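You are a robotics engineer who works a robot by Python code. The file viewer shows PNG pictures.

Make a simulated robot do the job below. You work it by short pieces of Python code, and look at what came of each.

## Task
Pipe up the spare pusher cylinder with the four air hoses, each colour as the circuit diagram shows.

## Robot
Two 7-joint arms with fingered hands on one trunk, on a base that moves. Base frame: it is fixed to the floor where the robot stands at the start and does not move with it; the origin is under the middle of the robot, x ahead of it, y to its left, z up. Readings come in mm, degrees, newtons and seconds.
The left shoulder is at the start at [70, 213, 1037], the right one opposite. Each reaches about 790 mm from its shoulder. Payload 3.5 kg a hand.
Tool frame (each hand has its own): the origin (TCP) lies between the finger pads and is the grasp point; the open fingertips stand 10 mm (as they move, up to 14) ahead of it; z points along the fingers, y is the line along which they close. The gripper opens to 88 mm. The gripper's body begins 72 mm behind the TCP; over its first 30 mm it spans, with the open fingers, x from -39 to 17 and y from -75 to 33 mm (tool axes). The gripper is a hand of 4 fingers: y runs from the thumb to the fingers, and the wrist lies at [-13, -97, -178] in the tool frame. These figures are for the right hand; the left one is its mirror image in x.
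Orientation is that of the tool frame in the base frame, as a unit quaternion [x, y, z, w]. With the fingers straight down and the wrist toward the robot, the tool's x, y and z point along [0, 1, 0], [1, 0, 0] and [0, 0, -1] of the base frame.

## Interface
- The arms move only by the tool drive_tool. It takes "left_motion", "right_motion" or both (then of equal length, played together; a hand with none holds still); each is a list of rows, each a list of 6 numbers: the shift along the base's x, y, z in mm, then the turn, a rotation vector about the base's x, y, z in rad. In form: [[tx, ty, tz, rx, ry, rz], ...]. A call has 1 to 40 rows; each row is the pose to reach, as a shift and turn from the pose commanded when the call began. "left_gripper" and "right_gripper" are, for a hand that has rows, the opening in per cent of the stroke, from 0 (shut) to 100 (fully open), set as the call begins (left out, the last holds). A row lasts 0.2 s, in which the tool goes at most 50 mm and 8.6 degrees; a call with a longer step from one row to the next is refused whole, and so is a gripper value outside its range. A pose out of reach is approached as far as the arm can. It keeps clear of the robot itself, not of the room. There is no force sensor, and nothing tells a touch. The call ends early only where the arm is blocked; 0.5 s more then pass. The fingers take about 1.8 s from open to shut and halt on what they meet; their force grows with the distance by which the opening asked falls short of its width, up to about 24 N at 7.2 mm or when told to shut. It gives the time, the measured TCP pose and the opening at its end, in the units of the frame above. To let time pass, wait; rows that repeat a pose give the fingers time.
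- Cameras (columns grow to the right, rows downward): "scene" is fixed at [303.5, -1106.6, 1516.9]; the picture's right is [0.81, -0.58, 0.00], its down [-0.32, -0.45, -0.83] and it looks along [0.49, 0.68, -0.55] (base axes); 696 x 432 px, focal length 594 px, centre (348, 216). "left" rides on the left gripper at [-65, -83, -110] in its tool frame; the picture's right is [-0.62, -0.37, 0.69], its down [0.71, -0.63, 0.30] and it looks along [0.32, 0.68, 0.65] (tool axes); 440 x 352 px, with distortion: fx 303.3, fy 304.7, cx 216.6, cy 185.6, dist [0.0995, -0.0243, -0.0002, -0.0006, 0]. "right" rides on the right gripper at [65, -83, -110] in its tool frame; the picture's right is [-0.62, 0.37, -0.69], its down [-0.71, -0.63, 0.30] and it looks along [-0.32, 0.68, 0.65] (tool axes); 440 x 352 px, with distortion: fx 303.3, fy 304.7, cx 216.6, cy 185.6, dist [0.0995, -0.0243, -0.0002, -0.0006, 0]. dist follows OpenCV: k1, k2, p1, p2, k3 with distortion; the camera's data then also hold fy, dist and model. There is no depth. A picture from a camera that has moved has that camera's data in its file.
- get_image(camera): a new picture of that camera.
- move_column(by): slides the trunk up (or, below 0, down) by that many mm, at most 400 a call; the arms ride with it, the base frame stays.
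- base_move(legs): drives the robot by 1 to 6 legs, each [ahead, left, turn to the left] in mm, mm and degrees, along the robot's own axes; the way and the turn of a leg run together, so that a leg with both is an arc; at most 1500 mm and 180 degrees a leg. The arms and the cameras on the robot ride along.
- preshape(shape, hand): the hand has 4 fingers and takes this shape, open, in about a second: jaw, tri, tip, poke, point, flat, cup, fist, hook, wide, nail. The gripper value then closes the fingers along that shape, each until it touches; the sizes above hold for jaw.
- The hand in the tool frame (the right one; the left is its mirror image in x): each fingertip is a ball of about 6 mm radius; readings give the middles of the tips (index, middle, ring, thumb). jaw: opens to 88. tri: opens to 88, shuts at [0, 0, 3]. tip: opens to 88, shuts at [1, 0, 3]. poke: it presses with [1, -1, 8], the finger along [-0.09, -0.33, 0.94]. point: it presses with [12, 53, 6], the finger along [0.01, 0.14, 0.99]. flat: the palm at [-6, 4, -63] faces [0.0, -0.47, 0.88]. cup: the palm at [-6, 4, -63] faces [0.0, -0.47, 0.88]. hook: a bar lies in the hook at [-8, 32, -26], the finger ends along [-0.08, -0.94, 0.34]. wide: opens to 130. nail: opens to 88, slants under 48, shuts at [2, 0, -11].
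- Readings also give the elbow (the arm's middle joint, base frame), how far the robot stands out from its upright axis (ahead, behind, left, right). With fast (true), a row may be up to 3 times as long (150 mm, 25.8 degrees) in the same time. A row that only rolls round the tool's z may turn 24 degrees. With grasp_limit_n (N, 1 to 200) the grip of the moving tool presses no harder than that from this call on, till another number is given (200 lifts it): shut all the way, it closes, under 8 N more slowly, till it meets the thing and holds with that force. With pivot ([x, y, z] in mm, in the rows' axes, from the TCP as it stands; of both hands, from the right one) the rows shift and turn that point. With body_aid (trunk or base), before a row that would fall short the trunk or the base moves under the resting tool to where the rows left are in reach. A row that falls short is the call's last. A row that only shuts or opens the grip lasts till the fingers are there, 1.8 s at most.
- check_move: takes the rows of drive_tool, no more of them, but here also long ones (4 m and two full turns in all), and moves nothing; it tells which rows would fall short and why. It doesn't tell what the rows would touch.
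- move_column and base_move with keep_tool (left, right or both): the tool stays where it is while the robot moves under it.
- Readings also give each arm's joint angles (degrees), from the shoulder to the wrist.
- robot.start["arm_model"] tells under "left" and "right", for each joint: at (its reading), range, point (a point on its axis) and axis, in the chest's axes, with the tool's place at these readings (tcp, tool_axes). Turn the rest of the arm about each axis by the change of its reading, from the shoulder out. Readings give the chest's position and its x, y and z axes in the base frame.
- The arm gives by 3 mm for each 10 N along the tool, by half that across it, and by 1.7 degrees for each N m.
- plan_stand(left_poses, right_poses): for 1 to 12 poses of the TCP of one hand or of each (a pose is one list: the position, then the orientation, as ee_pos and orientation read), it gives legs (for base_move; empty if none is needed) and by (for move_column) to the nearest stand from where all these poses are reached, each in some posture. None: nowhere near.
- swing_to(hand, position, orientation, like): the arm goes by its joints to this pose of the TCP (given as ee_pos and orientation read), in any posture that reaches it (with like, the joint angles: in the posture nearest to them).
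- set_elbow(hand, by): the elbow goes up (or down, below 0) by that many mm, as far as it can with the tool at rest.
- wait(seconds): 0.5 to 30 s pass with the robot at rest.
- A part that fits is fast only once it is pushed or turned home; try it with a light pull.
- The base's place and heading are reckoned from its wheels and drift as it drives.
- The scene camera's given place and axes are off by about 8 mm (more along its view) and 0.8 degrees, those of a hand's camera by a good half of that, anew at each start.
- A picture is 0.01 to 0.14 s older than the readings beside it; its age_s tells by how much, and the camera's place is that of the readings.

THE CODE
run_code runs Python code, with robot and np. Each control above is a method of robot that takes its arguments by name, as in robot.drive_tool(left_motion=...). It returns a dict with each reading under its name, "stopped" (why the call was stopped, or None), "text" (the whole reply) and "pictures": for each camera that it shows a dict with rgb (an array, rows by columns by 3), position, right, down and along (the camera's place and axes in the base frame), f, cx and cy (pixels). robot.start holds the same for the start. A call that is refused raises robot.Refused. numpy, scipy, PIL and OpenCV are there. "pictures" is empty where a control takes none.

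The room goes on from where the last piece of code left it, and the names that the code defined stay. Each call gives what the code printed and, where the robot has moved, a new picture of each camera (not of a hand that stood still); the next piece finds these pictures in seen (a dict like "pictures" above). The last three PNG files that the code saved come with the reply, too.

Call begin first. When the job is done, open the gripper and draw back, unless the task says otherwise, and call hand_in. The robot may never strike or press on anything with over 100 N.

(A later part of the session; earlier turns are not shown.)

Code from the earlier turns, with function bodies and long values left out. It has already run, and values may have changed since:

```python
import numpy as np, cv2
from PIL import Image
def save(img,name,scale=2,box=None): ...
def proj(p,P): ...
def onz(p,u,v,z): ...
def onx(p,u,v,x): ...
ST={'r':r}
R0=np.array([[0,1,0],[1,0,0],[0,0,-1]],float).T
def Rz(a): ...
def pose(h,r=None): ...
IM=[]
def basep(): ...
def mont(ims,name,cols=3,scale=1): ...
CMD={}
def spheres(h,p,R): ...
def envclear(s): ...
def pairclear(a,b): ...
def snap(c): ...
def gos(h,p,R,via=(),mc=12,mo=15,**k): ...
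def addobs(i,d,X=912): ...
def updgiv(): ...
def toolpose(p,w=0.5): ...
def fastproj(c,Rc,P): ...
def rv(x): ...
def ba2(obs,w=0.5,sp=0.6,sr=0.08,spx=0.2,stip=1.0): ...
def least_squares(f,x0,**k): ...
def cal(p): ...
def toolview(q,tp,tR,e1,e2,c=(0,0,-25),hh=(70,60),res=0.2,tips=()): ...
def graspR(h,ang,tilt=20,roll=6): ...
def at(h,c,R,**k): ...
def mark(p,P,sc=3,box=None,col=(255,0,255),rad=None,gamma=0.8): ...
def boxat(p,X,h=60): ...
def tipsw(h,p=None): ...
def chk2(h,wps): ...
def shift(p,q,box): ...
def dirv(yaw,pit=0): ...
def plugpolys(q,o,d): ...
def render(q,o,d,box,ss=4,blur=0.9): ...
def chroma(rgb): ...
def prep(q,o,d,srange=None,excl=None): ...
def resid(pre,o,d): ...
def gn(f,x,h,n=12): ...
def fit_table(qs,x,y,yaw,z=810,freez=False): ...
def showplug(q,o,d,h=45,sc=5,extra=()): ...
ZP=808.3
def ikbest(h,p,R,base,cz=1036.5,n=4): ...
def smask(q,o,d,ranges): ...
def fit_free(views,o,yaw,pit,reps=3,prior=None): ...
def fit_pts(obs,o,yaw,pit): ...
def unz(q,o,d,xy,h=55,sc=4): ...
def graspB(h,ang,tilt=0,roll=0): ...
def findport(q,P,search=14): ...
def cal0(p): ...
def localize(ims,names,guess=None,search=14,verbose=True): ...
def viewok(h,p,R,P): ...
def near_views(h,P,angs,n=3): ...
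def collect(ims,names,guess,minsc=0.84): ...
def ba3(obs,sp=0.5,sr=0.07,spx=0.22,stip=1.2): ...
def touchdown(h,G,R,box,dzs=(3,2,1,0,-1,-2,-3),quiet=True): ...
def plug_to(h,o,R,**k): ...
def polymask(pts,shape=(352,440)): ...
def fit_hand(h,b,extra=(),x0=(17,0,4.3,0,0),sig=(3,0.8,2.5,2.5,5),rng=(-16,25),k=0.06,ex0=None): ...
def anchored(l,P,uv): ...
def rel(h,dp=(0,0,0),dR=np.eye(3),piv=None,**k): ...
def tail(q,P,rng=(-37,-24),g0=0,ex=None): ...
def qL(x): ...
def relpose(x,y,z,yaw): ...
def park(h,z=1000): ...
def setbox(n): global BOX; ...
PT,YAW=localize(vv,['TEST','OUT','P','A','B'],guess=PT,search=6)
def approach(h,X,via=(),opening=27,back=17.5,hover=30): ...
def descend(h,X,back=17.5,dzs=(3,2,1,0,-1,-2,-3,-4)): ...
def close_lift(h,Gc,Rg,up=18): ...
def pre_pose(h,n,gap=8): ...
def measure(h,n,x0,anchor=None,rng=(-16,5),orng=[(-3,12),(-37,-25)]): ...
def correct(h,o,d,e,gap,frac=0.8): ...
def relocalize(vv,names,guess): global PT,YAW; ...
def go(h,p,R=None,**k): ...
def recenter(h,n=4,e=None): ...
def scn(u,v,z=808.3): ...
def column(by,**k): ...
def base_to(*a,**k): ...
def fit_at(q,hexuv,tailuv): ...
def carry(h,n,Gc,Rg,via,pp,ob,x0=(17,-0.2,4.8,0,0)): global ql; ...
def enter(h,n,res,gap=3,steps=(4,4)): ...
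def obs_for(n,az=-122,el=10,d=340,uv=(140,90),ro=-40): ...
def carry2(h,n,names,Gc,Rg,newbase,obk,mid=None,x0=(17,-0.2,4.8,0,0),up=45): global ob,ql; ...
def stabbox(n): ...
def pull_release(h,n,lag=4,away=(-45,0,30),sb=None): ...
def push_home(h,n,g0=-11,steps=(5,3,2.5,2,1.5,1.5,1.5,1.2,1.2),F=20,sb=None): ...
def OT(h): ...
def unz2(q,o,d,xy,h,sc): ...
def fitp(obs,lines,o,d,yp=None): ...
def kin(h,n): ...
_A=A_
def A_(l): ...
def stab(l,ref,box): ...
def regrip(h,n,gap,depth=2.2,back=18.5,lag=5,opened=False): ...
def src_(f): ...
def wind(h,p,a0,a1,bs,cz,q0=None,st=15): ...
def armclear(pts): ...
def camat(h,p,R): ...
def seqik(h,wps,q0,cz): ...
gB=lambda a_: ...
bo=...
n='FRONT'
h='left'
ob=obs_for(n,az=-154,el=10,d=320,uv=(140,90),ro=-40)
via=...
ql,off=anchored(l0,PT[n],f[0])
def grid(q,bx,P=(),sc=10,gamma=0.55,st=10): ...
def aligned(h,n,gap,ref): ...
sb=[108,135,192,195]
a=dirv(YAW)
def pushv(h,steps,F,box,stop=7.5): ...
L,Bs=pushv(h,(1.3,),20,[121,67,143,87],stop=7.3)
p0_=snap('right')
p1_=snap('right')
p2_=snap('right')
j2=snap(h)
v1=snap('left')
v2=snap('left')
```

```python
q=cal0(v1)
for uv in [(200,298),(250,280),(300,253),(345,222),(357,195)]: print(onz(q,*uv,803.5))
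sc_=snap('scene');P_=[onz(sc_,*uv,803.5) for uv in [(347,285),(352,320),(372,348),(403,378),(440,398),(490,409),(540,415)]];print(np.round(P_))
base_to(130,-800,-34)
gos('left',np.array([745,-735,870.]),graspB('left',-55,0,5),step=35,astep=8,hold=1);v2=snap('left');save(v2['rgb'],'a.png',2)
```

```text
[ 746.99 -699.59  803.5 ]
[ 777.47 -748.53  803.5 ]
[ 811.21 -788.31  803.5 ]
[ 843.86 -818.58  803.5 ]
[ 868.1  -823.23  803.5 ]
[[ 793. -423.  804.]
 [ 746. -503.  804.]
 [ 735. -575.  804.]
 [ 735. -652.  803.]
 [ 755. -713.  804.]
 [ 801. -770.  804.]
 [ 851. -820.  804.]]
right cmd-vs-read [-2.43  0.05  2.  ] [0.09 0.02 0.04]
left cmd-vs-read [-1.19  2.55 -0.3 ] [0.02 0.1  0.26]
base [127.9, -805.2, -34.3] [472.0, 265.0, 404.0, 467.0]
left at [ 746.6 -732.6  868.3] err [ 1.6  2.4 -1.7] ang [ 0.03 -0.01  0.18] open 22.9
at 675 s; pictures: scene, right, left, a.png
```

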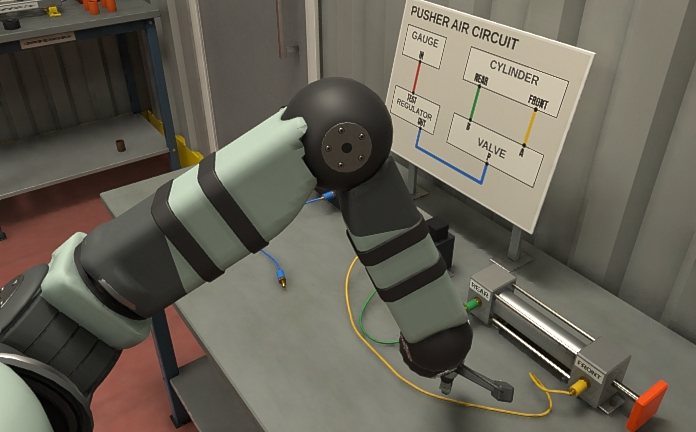

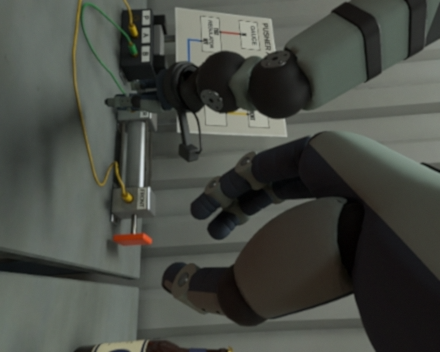

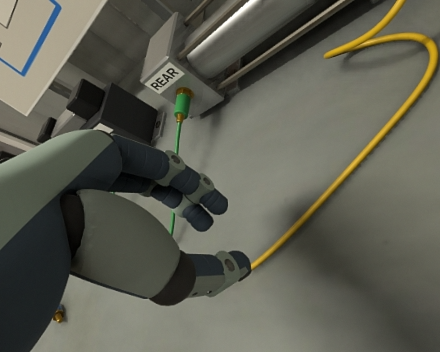

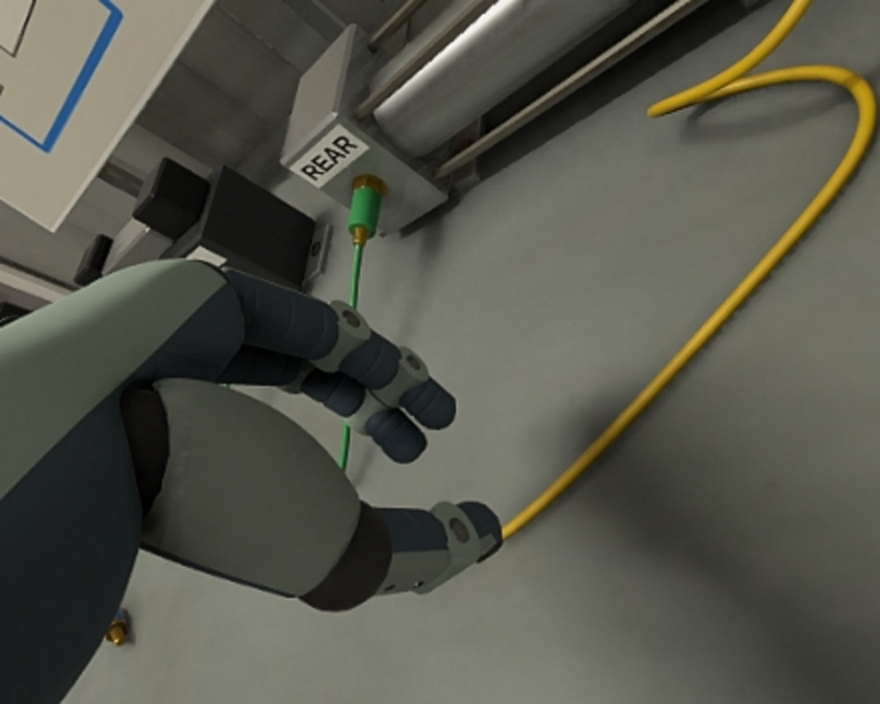

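```python
q=cal0(v2);Pa=onz(q,330,192,803.5);Pb=onz(q,370,148,803.5);print(Pa,Pb)
Ph=(Pa+Pb)/2;Rd=gB(-55)
go('left',np.r_[Ph[:2],835],Rd,step=25,quiet=True);go('left',np.r_[Ph[:2],812.3],Rd,step=8,hold=1);k0=snap('left')
dv=np.array([-0.82,-0.57,0]);ims=[]
for st_ in (35,25,20):
    rel('left',dv*st_,step=12,hold=1);ims.append(snap('scene')['rgb'][220:432,300:660]);k1=snap('left')
mont(ims,'a.png',2,2.3);mont([k0['rgb'],k1['rgb']],'b.png',2,1.6)
```

```text
[ 787.2  -762.43  803.5 ] [ 809.55 -788.19  803.5 ]
left at [ 798.8 -773.4  811.9] err [ 0.43  1.91 -0.4 ] ang [-0.02 -0.11  0.17] open 22.9
left at [ 770.1 -793.4  813.7] err [0.43 1.86 1.4 ] ang [ 0.08 -0.16  0.18] open 22.9
left at [ 751.  -807.4  812.2] err [ 1.83  2.11 -0.1 ] ang [-0.02 -0.11  0.17] open 22.9
left at [ 733.6 -819.7  811.2] err [ 0.83  1.21 -1.1 ] ang [-0.02 -0.11  0.17] open 23.1
at 680 s; pictures: scene, left, a.png, b.png
```

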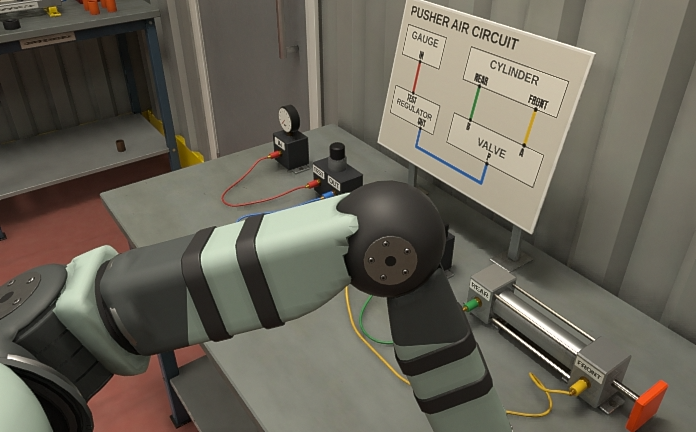

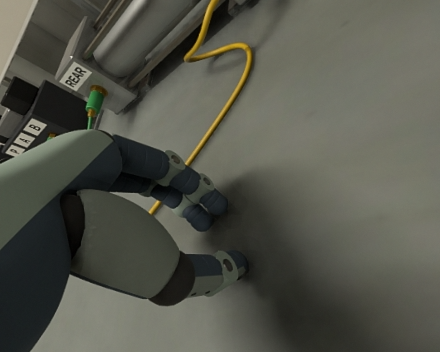

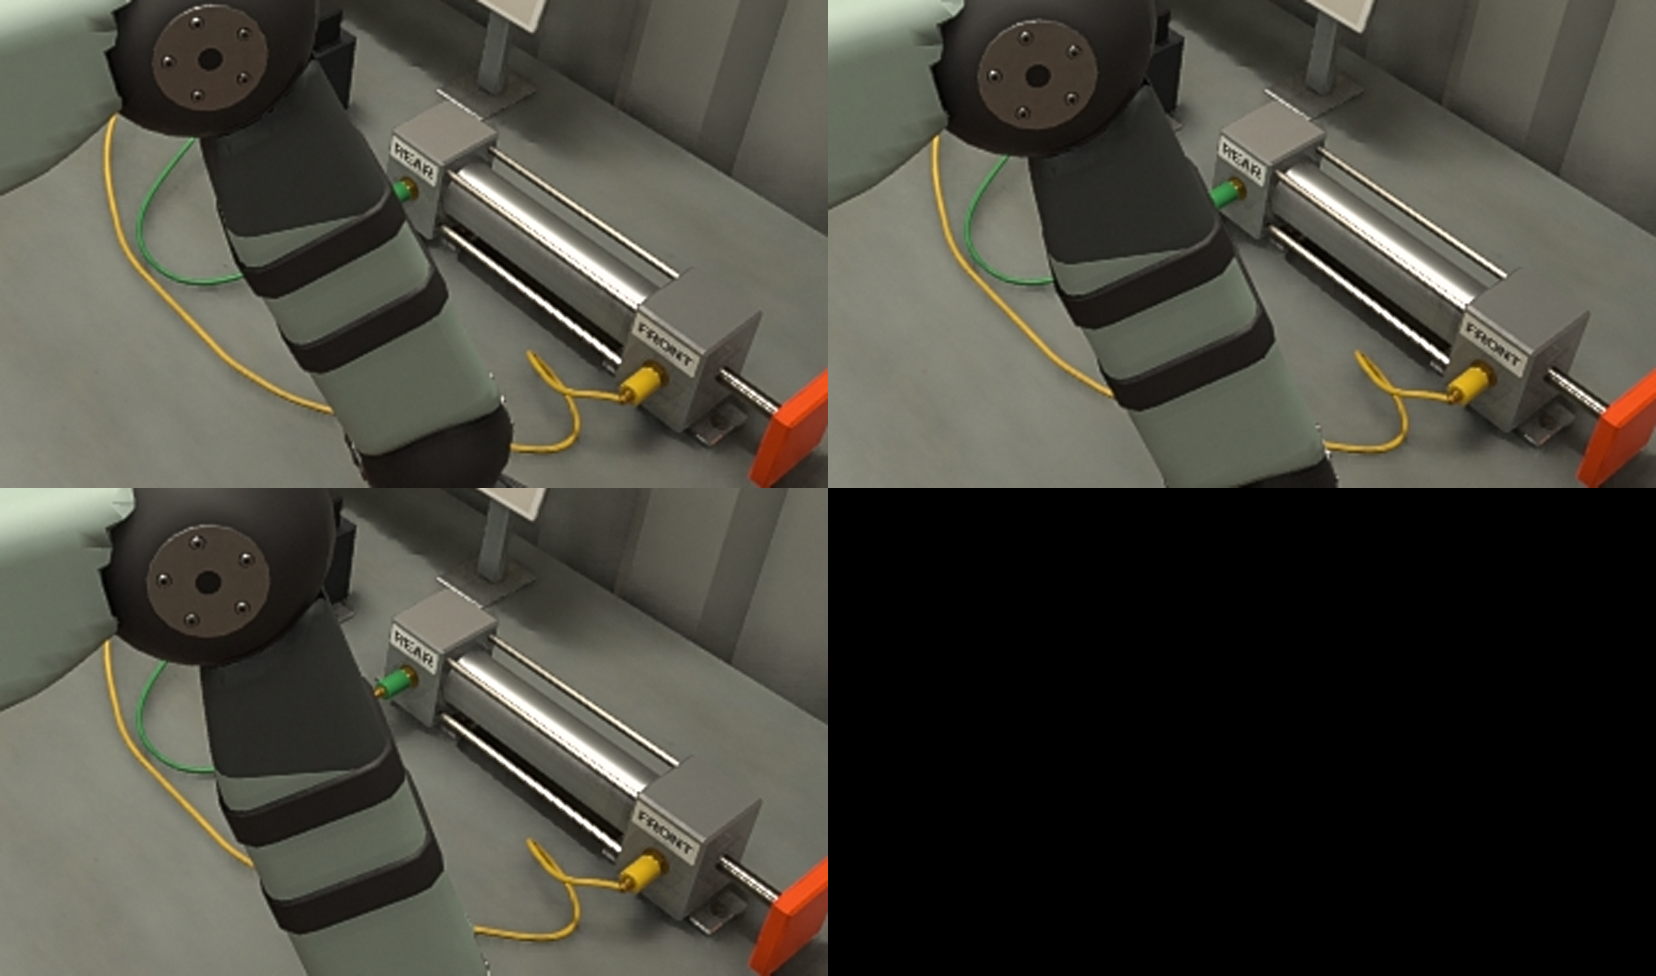

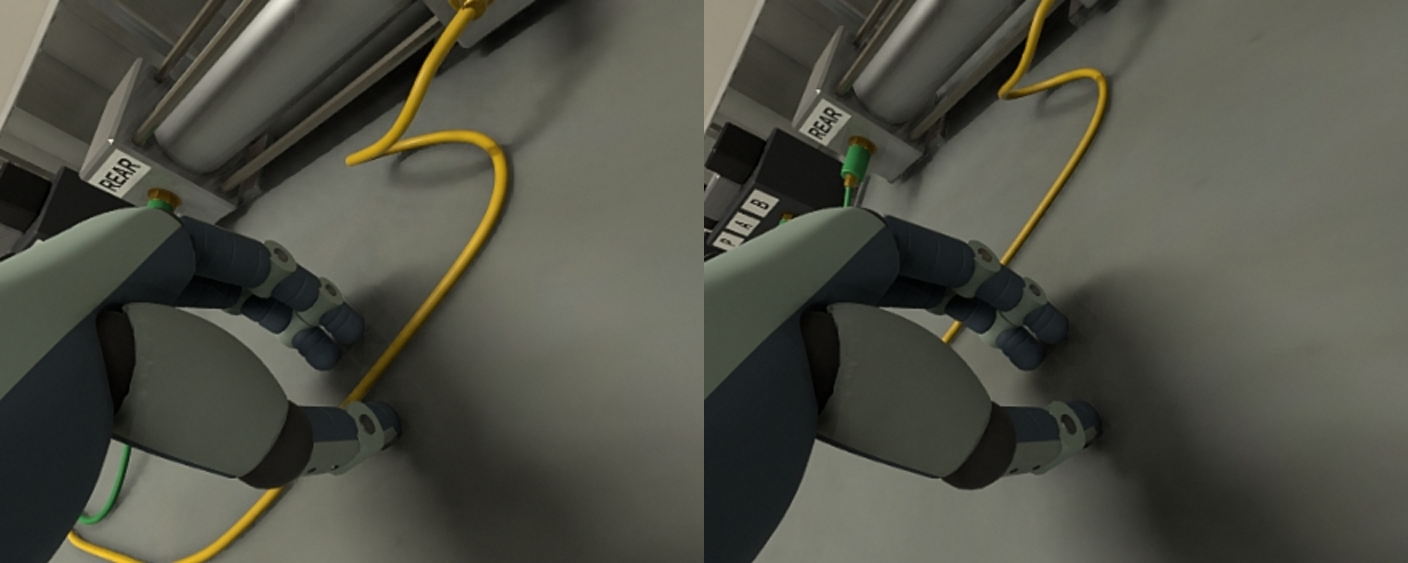

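```python
q=cal0(k1);print(onz(q,213,128,803.5),onz(q,192,158,803.5))
rel('left',[0,0,22],step=12,quiet=True)
go('left',np.r_[Ph[0]-1,Ph[1]-2,835],Rd,step=30,quiet=True);go('left',np.r_[Ph[0]-1,Ph[1]-2,811.3],Rd,step=8,hold=1);k0=snap('left')
rel('left',[0,0,0],grip=0,grasp_limit_n=5,hold=3);k1=snap('left');print(ST['r']['left_fingertips'])
rel('left',dv*15+[0,0,5],step=8,hold=1);k2=snap('left');print(ST['r']['left_fingertips'])
mont([k0['rgb'],k1['rgb'],k2['rgb']],'b.png',3,1.3)
```

```text
[ 815.51 -795.17  803.5 ] [ 798.06 -775.46  803.5 ]
left at [ 798.6 -775.4  811.1] err [ 1.23  1.91 -0.2 ] ang [-0.02 -0.11  0.17] open 23.7
left at [ 798.8 -776.4  812.2] err [1.43 0.91 0.9 ] ang [-0.06  0.05  0.02] open 0.0
[[-6.8, -0.8, 2.3], [8.3, -0.3, 4.9], [20.5, -5.9, -49.6], [0.5, -4.5, 2.9]]
left at [ 786.3 -784.7  815.4] err [ 1.23  1.16 -0.9 ] ang [-0.12 -0.05  0.17] open 0.0
[[-7.0, -1.2, 3.0], [7.7, -1.5, 4.4], [21.5, -3.8, -54.5], [1.3, -1.7, 2.9]]
at 687 s; pictures: scene, left, b.png
```

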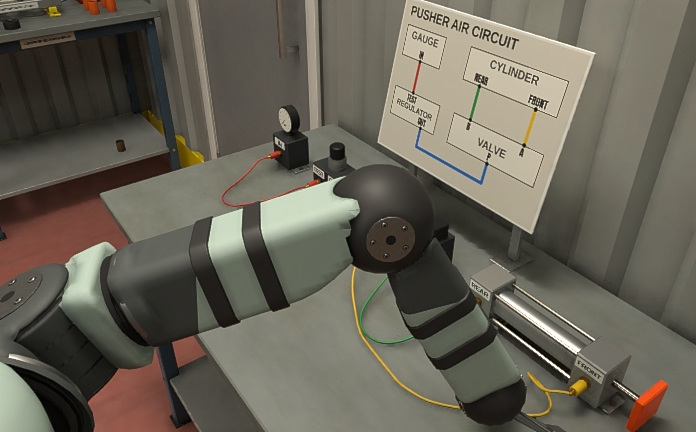

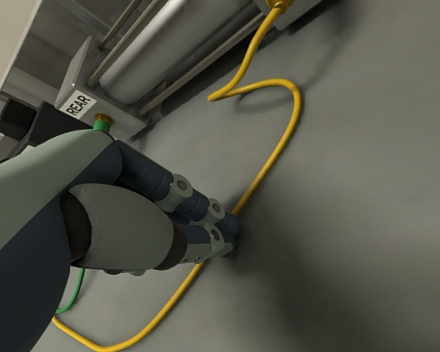

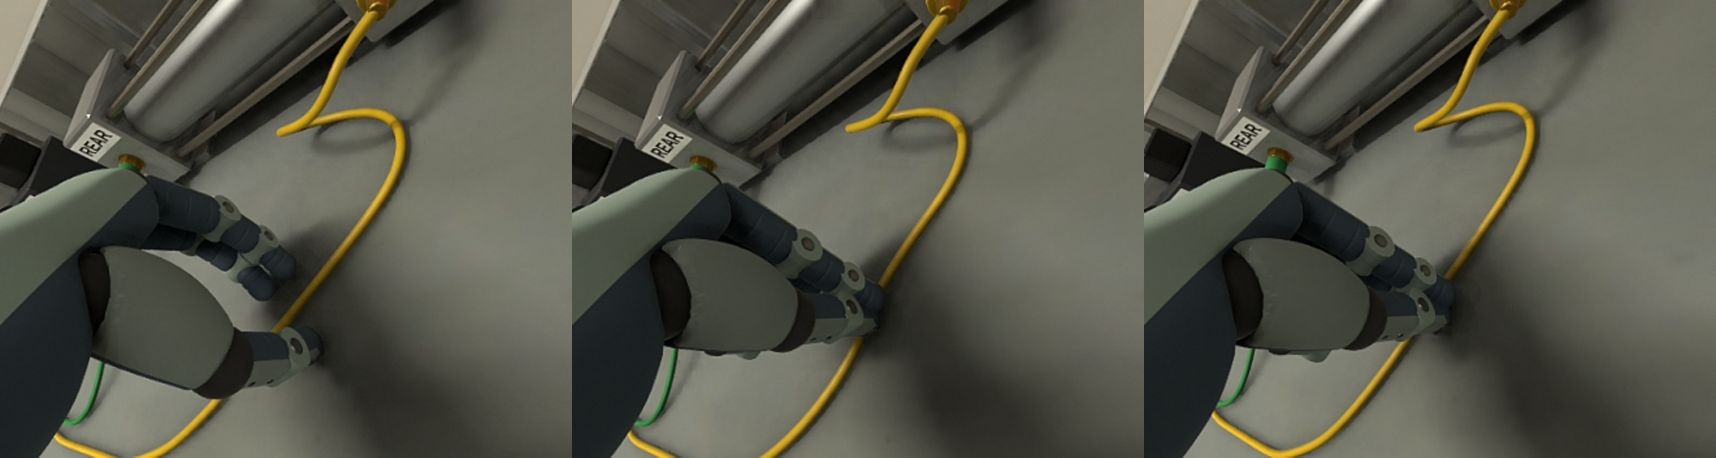

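```python
rel('left',[0,0,0],grip=26,hold=3,quiet=True);rel('left',[0,0,25],step=12,quiet=True)
gos('left',np.array([740,-730,960.]),gB(-80),step=35,astep=8,mc=-20)
park('right',z=960)
sc_=snap('scene');save(sc_['rgb'],'a.png',5,box=[200,200,340,310])
```

```text
left at [ 742.8 -729.6  959.3] err [ 2.8  0.4 -0.7] ang [ 0.15 -0.11 -0.09] open 23.0
right at [  346.3 -1316.1  1072. ] err [-0.81  1.79  1.5 ] ang [-0.15 -0.21  0.25] open 23.7
at 696 s; pictures: scene, right, left, a.png
```

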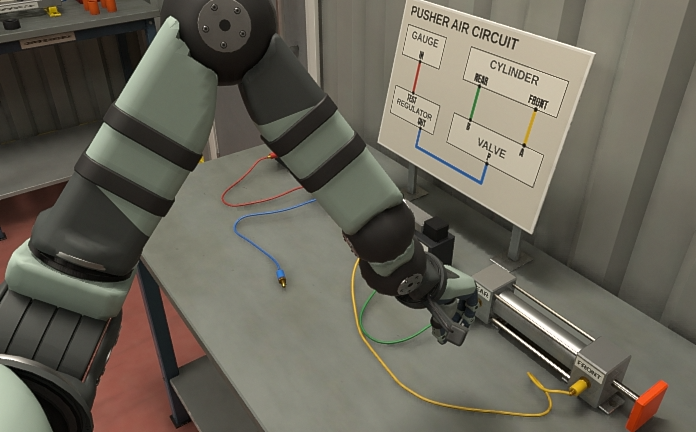

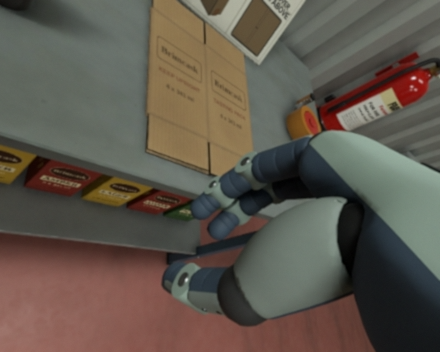

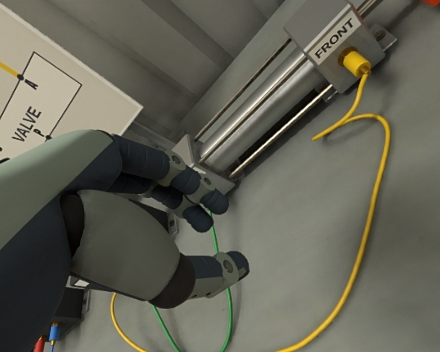

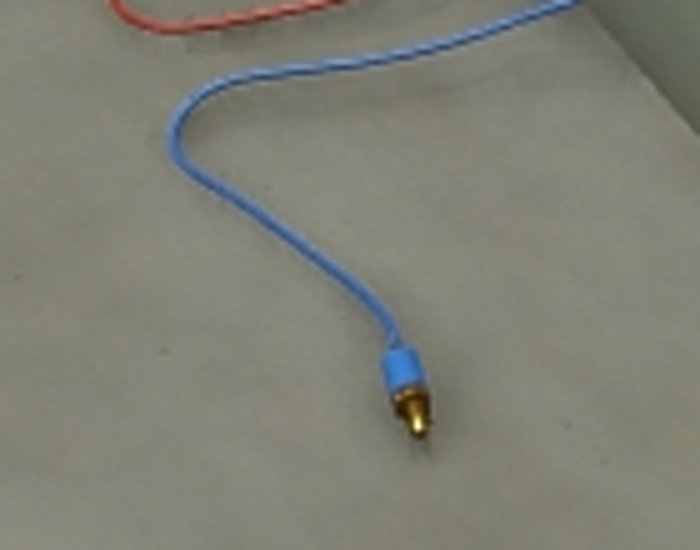

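```python
ph=onz(sc_,282,280,808);pt=onz(sc_,279,269,808);print(ph,pt,np.degrees(np.arctan2(*(ph-pt)[[1,0]])))
base_to(130,-440,-35)
gos('left',np.r_[ph[:2]+[0,15],890],gB(-110),step=35,astep=8,hold=2);v1=snap('left');print(ST['r']['left_joint angles'])
save(v1['rgb'],'a.png',2)
```

```text
[ 700.7  -345.53  808.  ] [ 712.58 -314.13  808.  ] -110.73627079528248
right cmd-vs-read [-0.31  3.    0.2 ] [ 0.05 -0.1   0.18]
left cmd-vs-read [ 1.76  0.76 -1.3 ] [-0.17  0.02  0.01]
base [134.6, -438.0, -34.9] [517.0, 265.0, 446.0, 541.0]
left at [ 702.5 -329.3  889.1] err [ 1.8   1.23 -0.9 ] ang [0.32 0.09 0.13] open 23.0
[158.2, 44.8, -29.3, 129.9, -2.8, 28.4, -40.6]
at 701 s; pictures: scene, right, left, a.png
```

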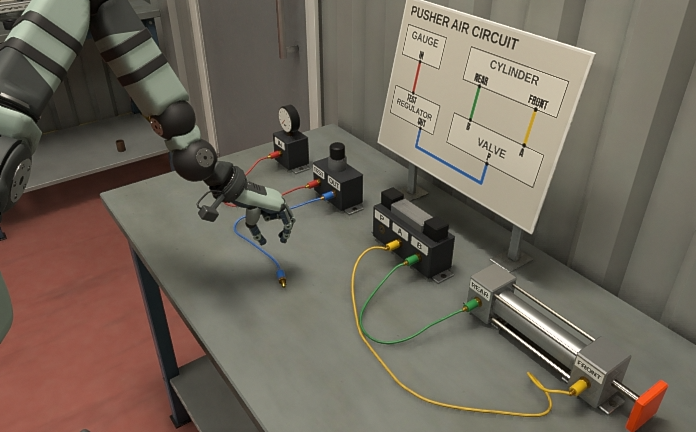

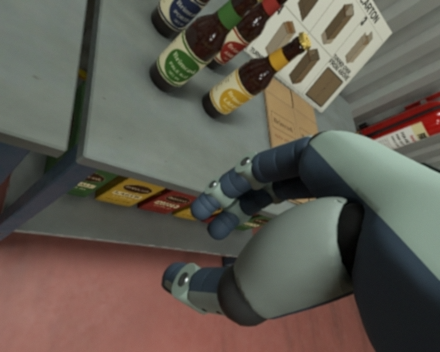

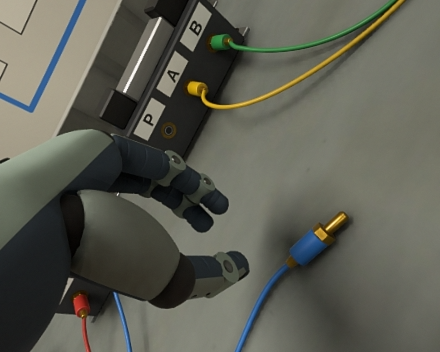

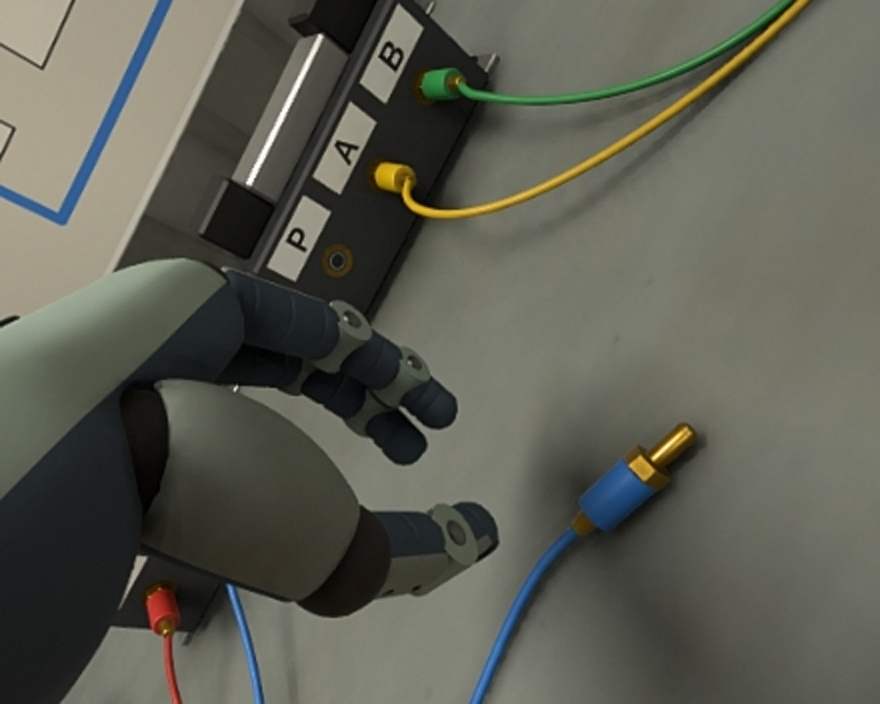

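```python
q=cal0(v1);Xa=fit_at(q,(330,232),(294,259));print(Xa)
f=findport(q,PT['P'],14);Pp=onx(q,*f[0],917);print(Pp,onz(q,*f[0],840),PT['P'])
dl=Pp-PT['P'];dl[2]=0
for k_ in PT: PT[k_]=PT[k_]+dl
setbox('P');n='P'
nb=(245,-420,-35);pp=pre_pose('left','P',0);sl=spheres('left',pp[0]+[0,0,0],pp[1])
for obk in (dict(az=-128,el=13,d=330,ro=-40),dict(az=-128,el=13,d=340,ro=-35),dict(az=-124,el=13,d=345,ro=-35)):
    ob=obs_for('P',**obk);so=spheres('right',*ob);q_,e_,pts=ikbest('right',*ob,nb,1157,n=2)
    print(obk,ob[0].round(),round(envclear(so)),round(pairclear(so,sl)),q_.round(),round(e_,1))
print(ikbest('left',pp[0]+[25,0,0],pp[1],nb,1157,n=1)[:2])
mont([showplug(q,np.r_[Xa[:2],ZP],dirv(Xa[2]),50,6)],'a.png',1)
```

```text
[ 700.22 -358.03 -110.28  808.3 ]
[ 917.   -370.22  842.87] [ 923.42 -370.39  840.  ] [ 918.7  -366.2   840.15]
{'az': -128, 'el': 13, 'd': 330, 'ro': -40} [ 847. -563.  906.] 69 21 [ 91. -15.  29.  47. -36. -10. -93.] 0.0
{'az': -128, 'el': 13, 'd': 340, 'ro': -35} [ 841. -573.  902.] 68 31 [ 91. -15.  25.  45. -39. -11. -85.] 0.0
{'az': -124, 'el': 13, 'd': 345, 'ro': -35} [ 853. -581.  903.] 56 35 [ 82. -15.  36.  28. -35. -29. -91.] 0.0
(array([ 98.04,   4.05,  -2.68,  53.02,  60.83, -49.75,  73.85]), np.float64(0.004888809762764543))
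at 701 s; pictures: a.png
```

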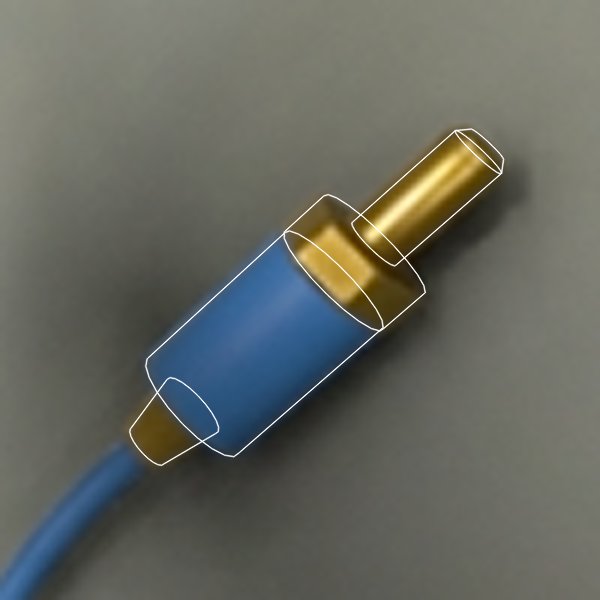

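```python
for k_ in PT: PT[k_]=PT[k_]+[3.5,0,0]
setbox('P');obk=dict(az=-127,el=13,d=340,ro=-35);ob=obs_for('P',**obk)
stg=ob[0]+[-90,-50,45];db=np.r_[np.array(nb[:2])-basep()[:2],0];sn=stg-db;print(sn)
via=[(np.array([520,-790,1060.]),Rz(10)@R0)]
gos('right',sn,ob[1],via=via,step=40,astep=8);print(ST['r']['right_joint angles'],ST['r']['right_elbow'])
recenter('left',1,e=np.zeros(6))
Xc,b=approach('left',Xa,opening=30,hover=28)
Xm=np.r_[(Xc[:3]+Xa[:3])/2,ZP]
Gc,Rg,s=descend('left',Xm)
q=cal0(s);mont([showplug(q,np.r_[Xm[:2],ZP],dirv(Xm[2]),70,5)],'a.png',1);print(Gc,pose('left')[0],ST['r']['left_fingertips'],ST['r']['left_joint angles'])
```

```text
[ 648.05 -641.9   947.34]
right at [ 647.8 -637.4  945.6] err [-0.25  4.5  -1.74] ang [-0.01  0.06  0.12] open 23.7
[97.1, 17.0, 58.9, 86.1, -10.0, -12.5, -119.9] [267.4, -868.3, 1168.4]
recenter left [0. 0. 0. 0. 0. 0.]
left at [ 708.  -340.1  838.9] err [ 1.96  1.42 -1.59] ang [-0.07  0.07 -0.18] open 26.5
refit [ 699.9  -358.12 -110.2 ] [-0.32 -0.09  0.08]
moved [-0.    0.01  1.44  1.7   1.31] zerr [-2.99 -1.99 -0.69 -0.09 -0.19] knee 1.2
[ 706.12 -341.66  810.5 ] [ 709.4 -341.3  812.5] [[-8.5, 18.6, 4.3], [6.8, 18.7, 3.4], [21.0, -5.7, -46.2], [-0.9, -19.9, 3.2]] [137.7, 54.2, -17.1, 122.0, -7.7, 35.7, -47.6]
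at 712 s; pictures: scene, right, left, a.png
```

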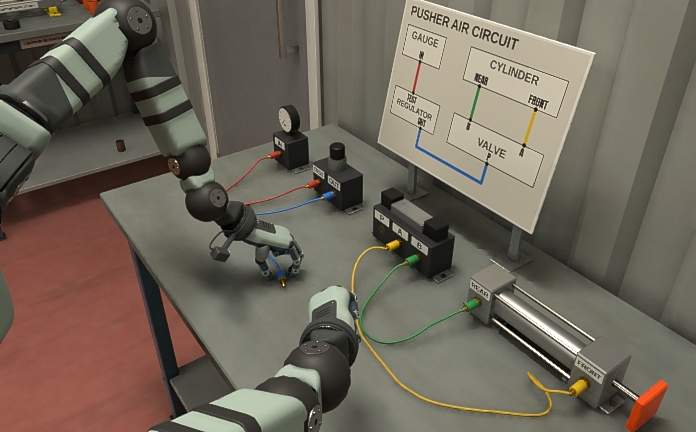

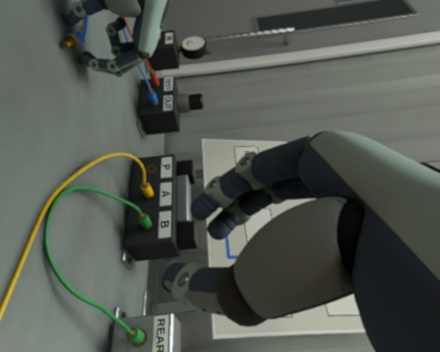

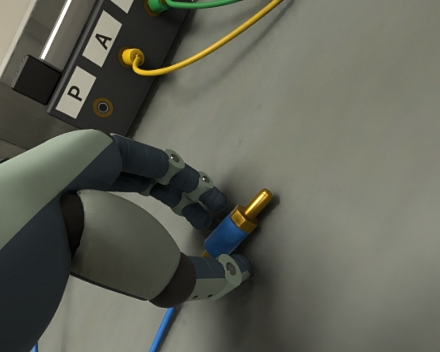

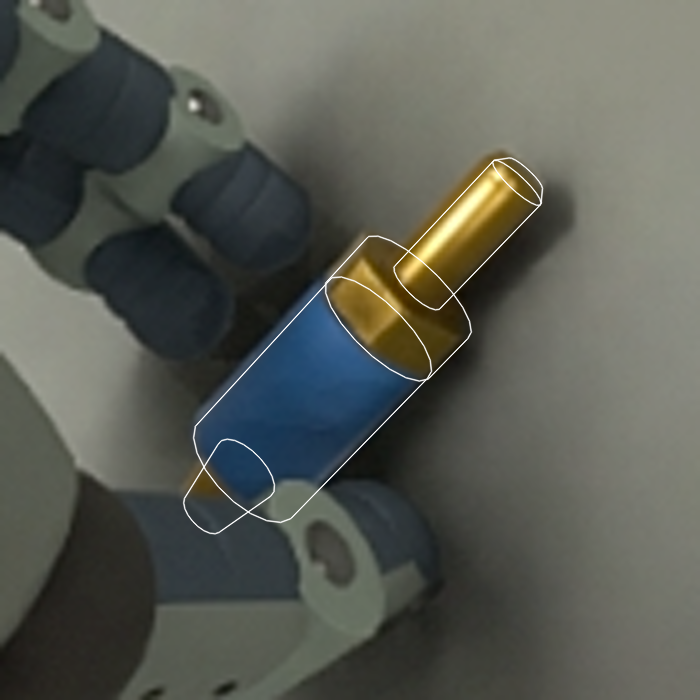

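```python
Gc=Gc+[0,0,-0.6]
res=carry2('left','P',('P',),Gc,Rg,nb,obk,mid=(np.array([695,-350,870.]),graspB('left',-65,0,5)))
if res: mont(res[4],'a.png',3)
```

```text
opening 7.4
left at [ 698.3 -348.6  867.7] err [ 3.3  1.4 -2.3] ang [-0.15  0.15  0.  ] open 7.8
right cmd-vs-read [-0.5   3.69 -0.24] [ 0.01 -0.02  0.1 ]
left cmd-vs-read [ 1.55  1.37 -2.1 ] [-0.14  0.16 -0.06]
base [242.8, -416.3, -35.0] [555.0, 265.0, 438.0, 349.0]
left at [ 802.  -340.1  880.4] err [1.5  0.12 0.25] ang [-0.05  0.29  0.15] open 7.2
left at [ 806.6 -366.1  878.3] err [ 1.1  -0.88  0.15] ang [-0.17  0.16 -0.1 ] open 7.2
442 P [390.54 130.53] 2 0.97 4.6
443 P [394.97 145.38] 2 0.98 5.7
shift [ 9.19 -5.08 -0.18] yaw -0.35 cost 1.7 n 6
[[ 0.03 -0.27 -0.04]
 [-0.04  0.28  0.05]]
{'P': array([ 920.97, -370.94,  840.11])}
recenter left [ 1.3  -0.38  0.2  -0.11  0.22  0.03]
left at [ 878.8 -371.4  844.1] err [ 0.98 -1.58 -0.1 ] ang [ 0.05 -0.39 -0.15] open 7.2
right at [ 849.5 -575.3  901.1] err [ 0.58 -0.79 -1.2 ] ang [ 0.01 -0.02  0.  ] open 23.7
anchor [-0.32  0.25  0.01] (0.832244873046875, np.float64(5.118688211493216))
own [-17.37  -0.24   6.77  -1.29   3.3 ]
in hand [-18.02  -1.21   5.46  -0.98   3.2 ] tip-port [-8.45 -2.1  -1.29] yaw -1.2 pitch -0.8 open 7.2
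at 726 s; pictures: scene, right, left, a.png
```

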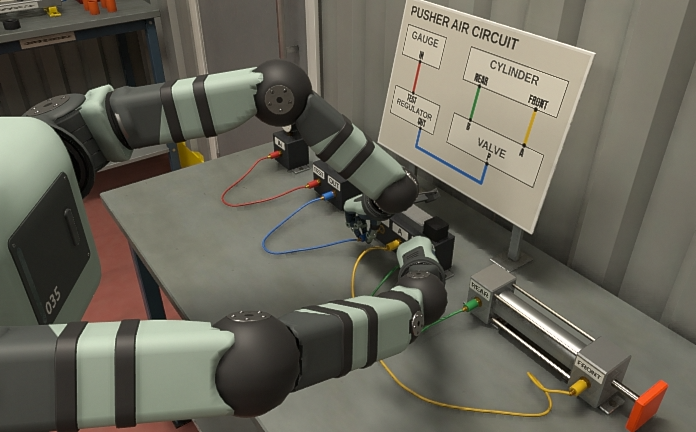

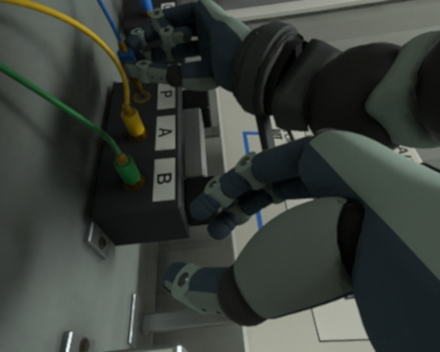

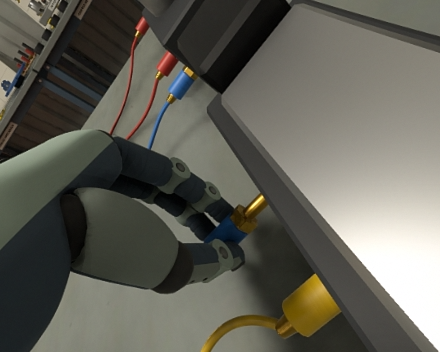

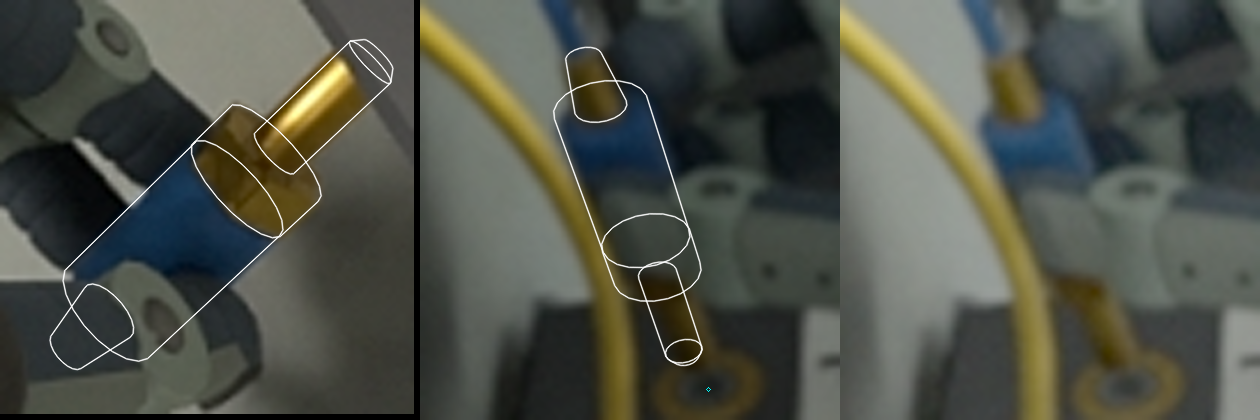

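```python
X,o,d,e=res[:4];n='P';h='left';a=dirv(YAW)
lob=IM[-1];bob=IM[-2];q=_A(lob)
print(proj(q,np.array([PT[n],o+16*d,o-28*d,o-35.5*d])))
Image.fromarray(grid(q,[105,25,175,115],[PT[n],o+16*d,o-35.5*d,o-28*d],gamma=0.45)).save('a.png')
```

```text
[[141.58  96.28]
 [137.8   91.03]
 [123.62  49.37]
 [120.78  41.05]]
at 726 s; pictures: a.png
```

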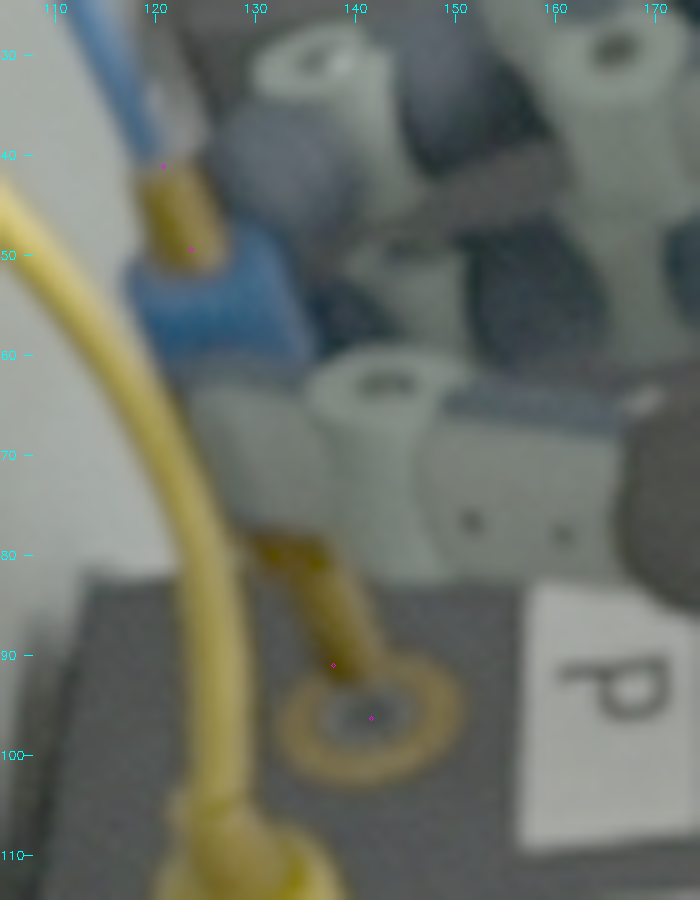

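```python
qo=cal0(bob);tp,R=toolpose(bob)
own=[(qo,s_,proj(qo,o+s_*d)[0],0.5) for s_ in (12,0,-6,-16)]
o2,d2,rs=fitp(own+[(q,16,np.array([140.2,91.2]),0.6),(q,-35.5,np.array([121.0,42.4]),0.6),(q,-28,np.array([124.2,50.0]),0.6)],[],o,d)
e2=Rz(-YAW)@(o2+16*d2-PT[n]);print(rs,'e',e2,'inhand',R.T@(o2-tp),'yaw',np.degrees(np.arctan2(d2[1],d2[0]))-YAW,'pitch',np.degrees(np.arcsin(d2[2])))
oh=R.T@(o2-tp);dh=R.T@d2
correct(h,o2,d2,e2,3.5)
o3,d3,e3,b=kin(h,n);l=snap('right');sb=[120,135,200,215]
q,sh=stab(l,ql,sb);print(sh,'ideal',proj(q,PT[n]-a*np.array([[3.5],[47.5],[55]])))
mont([grid(q,[110,35,170,110],PT[n]-a*np.array([[0],[3.5],[47.5],[55]]),gamma=0.45),showplug(q,PT[n]-a*19.5,a,37,10)],'a.png',2)
```

```text
[-0.51 -0.46 -0.26 -0.04 -0.08  0.1   0.31  0.24 -0.99  1.51  0.13 -0.78 -0.05  0.46] e [-7.98 -3.45  0.51] inhand [-18.56  -2.18   4.11] yaw -2.0852789714363156 pitch 1.0382370373733505
left at [ 881.9 -367.6  843.5] err [-0.41 -0.21 -0.68] ang [-0.2  -0.37 -0.29] open 7.2
by reading [-4.55  1.3  -0.84] by command [-3.99  1.94  0.1 ] yaw -0.33986886638692354 pitch 0.08851899540577675
[ 0.22 -0.24] ideal [[140.83  93.29]
 [126.56  53.45]
 [123.7   45.5 ]]
at 727 s; pictures: scene, left, a.png
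```

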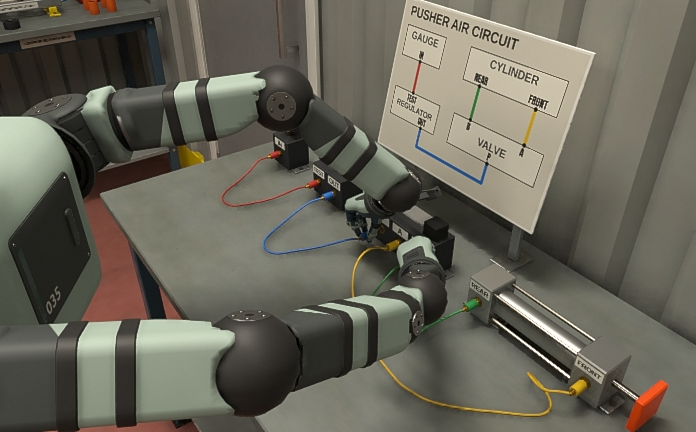

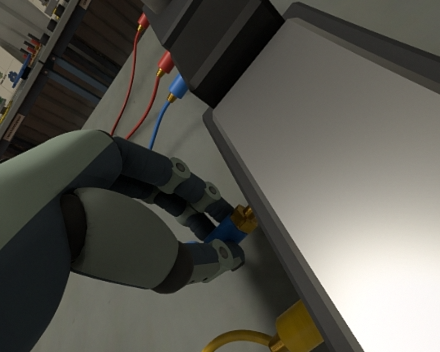

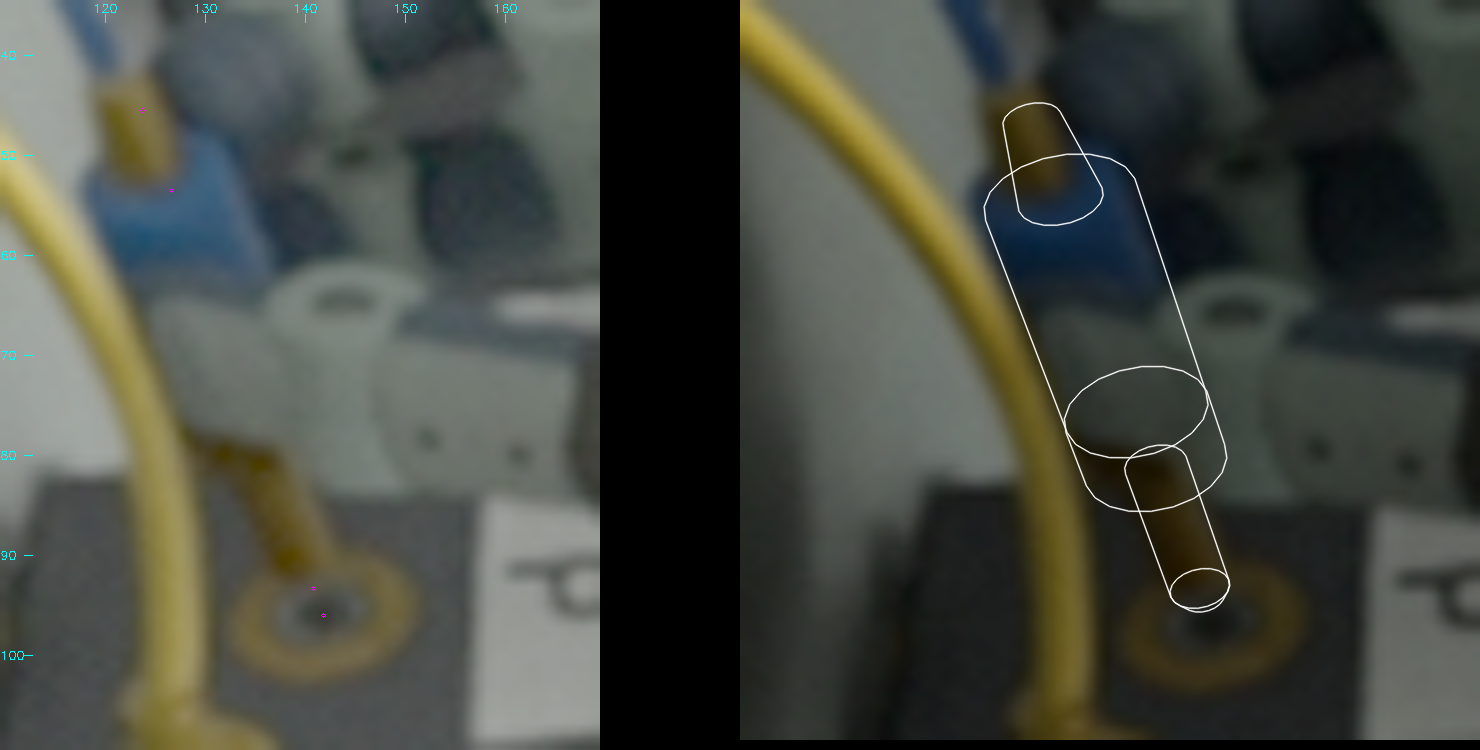

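```python
rel(h,a*2+[0,-1.8,0.5],step=2,hold=2);o3,d3,e3,b=kin(h,n);l=snap('right');q,sh=stab(l,ql,sb);print(sh,tail(q,PT[n],g0=-18.5))
mont([grid(q,[110,35,170,110],PT[n]-a*np.array([[0],[2.5],[46.5],[54]]),gamma=0.45),showplug(q,PT[n]-a*18.5,a,37,10)],'a.png',2)
```

```text
left at [ 883.4 -370.3  844.1] err [-0.91 -1.1  -0.58] ang [-0.09 -0.49 -0.18] open 7.2
by reading [-3.39 -0.64  0.23] by command [-1.98  0.14  0.6 ] yaw -0.28099338240295685 pitch 0.1726271046154219
[ 0.25 -0.01] [-20.13  -0.34]
at 728 s; pictures: scene, a.png
```

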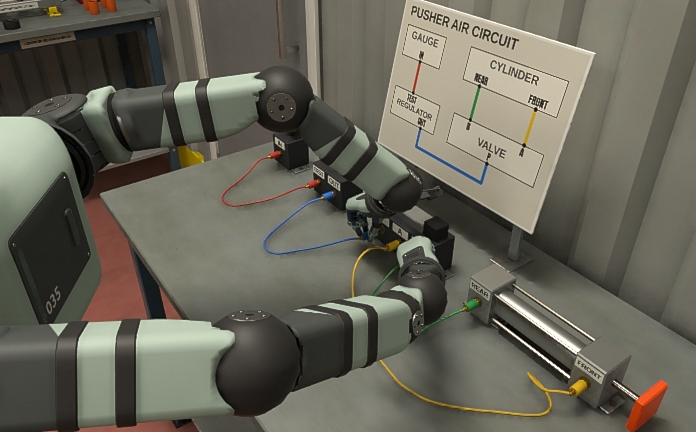

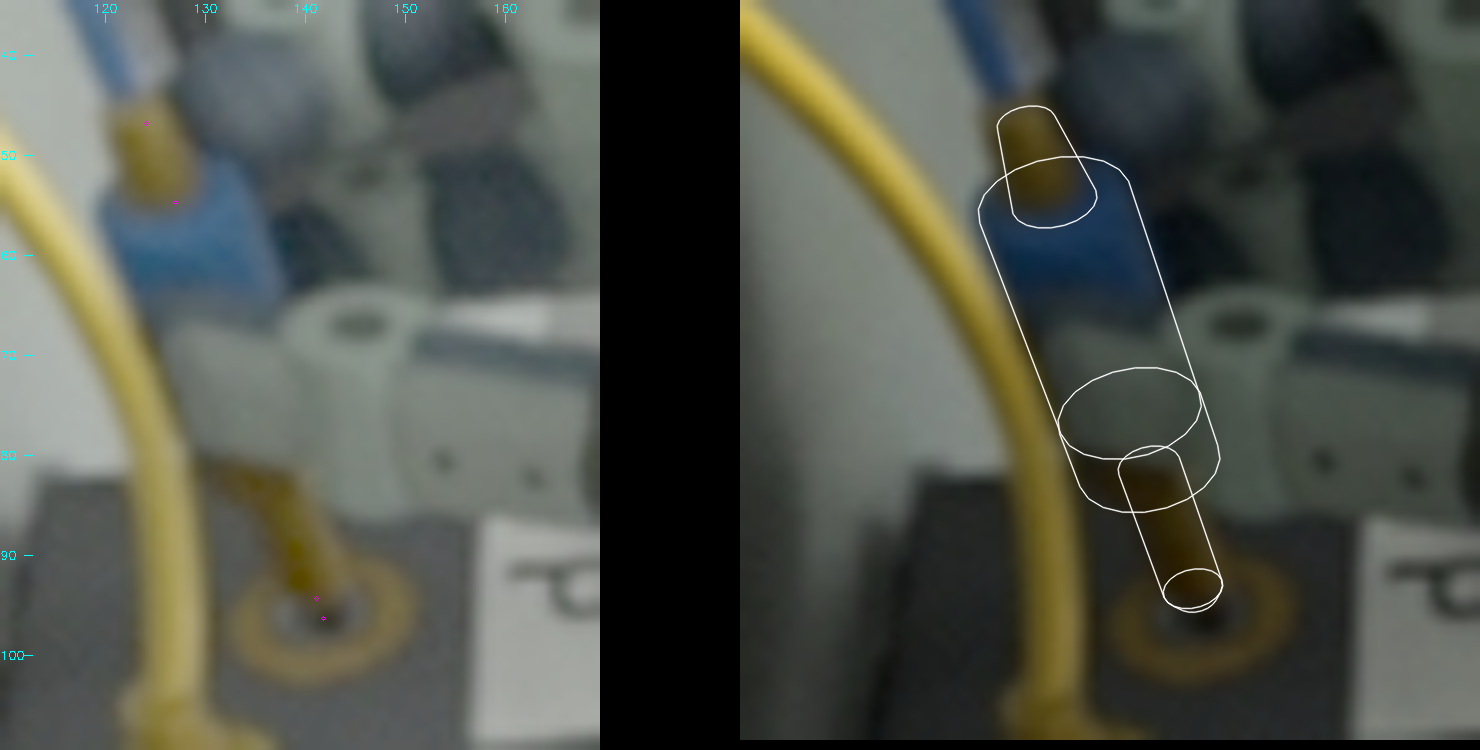

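```python
L=[l];Bs=[b];g=-20
for dp in (a*4,a*3.5,a*3):
    rel(h,dp,step=2,hold=1);L.append(snap('right'));Bs.append(snap(h));q,sh=stab(L[-1],ql,sb);t=tail(q,PT[n],g0=g+2.5);g=t[0];print(sh,t,ST['r'][h+'_fingertips'],ST['r'][h+'_opening'])
bx=boxat(ql,PT[n]-a*18,35)
mont([mark(x,[],6,bx,gamma=0.5) for x in L]+[mark(x,[],4,bo,gamma=0.65) for x in Bs],'a.png',4)
```

```text
left at [ 887.8 -369.3  843.9] err [-0.51 -0.07 -0.78] ang [-0.09 -0.25 -0.28] open 7.1
[ 0.23 -0.06] [-15.78   0.09] [[-8.9, 9.8, 3.9], [5.8, 11.3, 3.1], [20.9, -4.2, -54.2], [-0.1, -12.0, 3.4]] 7.1
left at [ 891.6 -369.6  843.7] err [-0.21 -0.35 -0.98] ang [ 0.02 -0.26 -0.05] open 7.1
[-0.06  0.12] [-13.28  -0.71] [[-8.9, 9.8, 3.9], [5.8, 11.3, 3.1], [20.9, -4.2, -54.2], [-0.1, -12.0, 3.4]] 7.1
left at [ 893.5 -369.3  843.3] err [-1.31 -0.03 -1.38] ang [-0.09 -0.14 -0.16] open 7.2
[-0.14  0.34] [-12.26   0.2 ] [[-8.9, 9.8, 3.9], [5.8, 11.3, 3.1], [20.9, -4.2, -54.2], [1.3, -11.7, 3.1]] 7.2
at 730 s; pictures: scene, left, a.png
```

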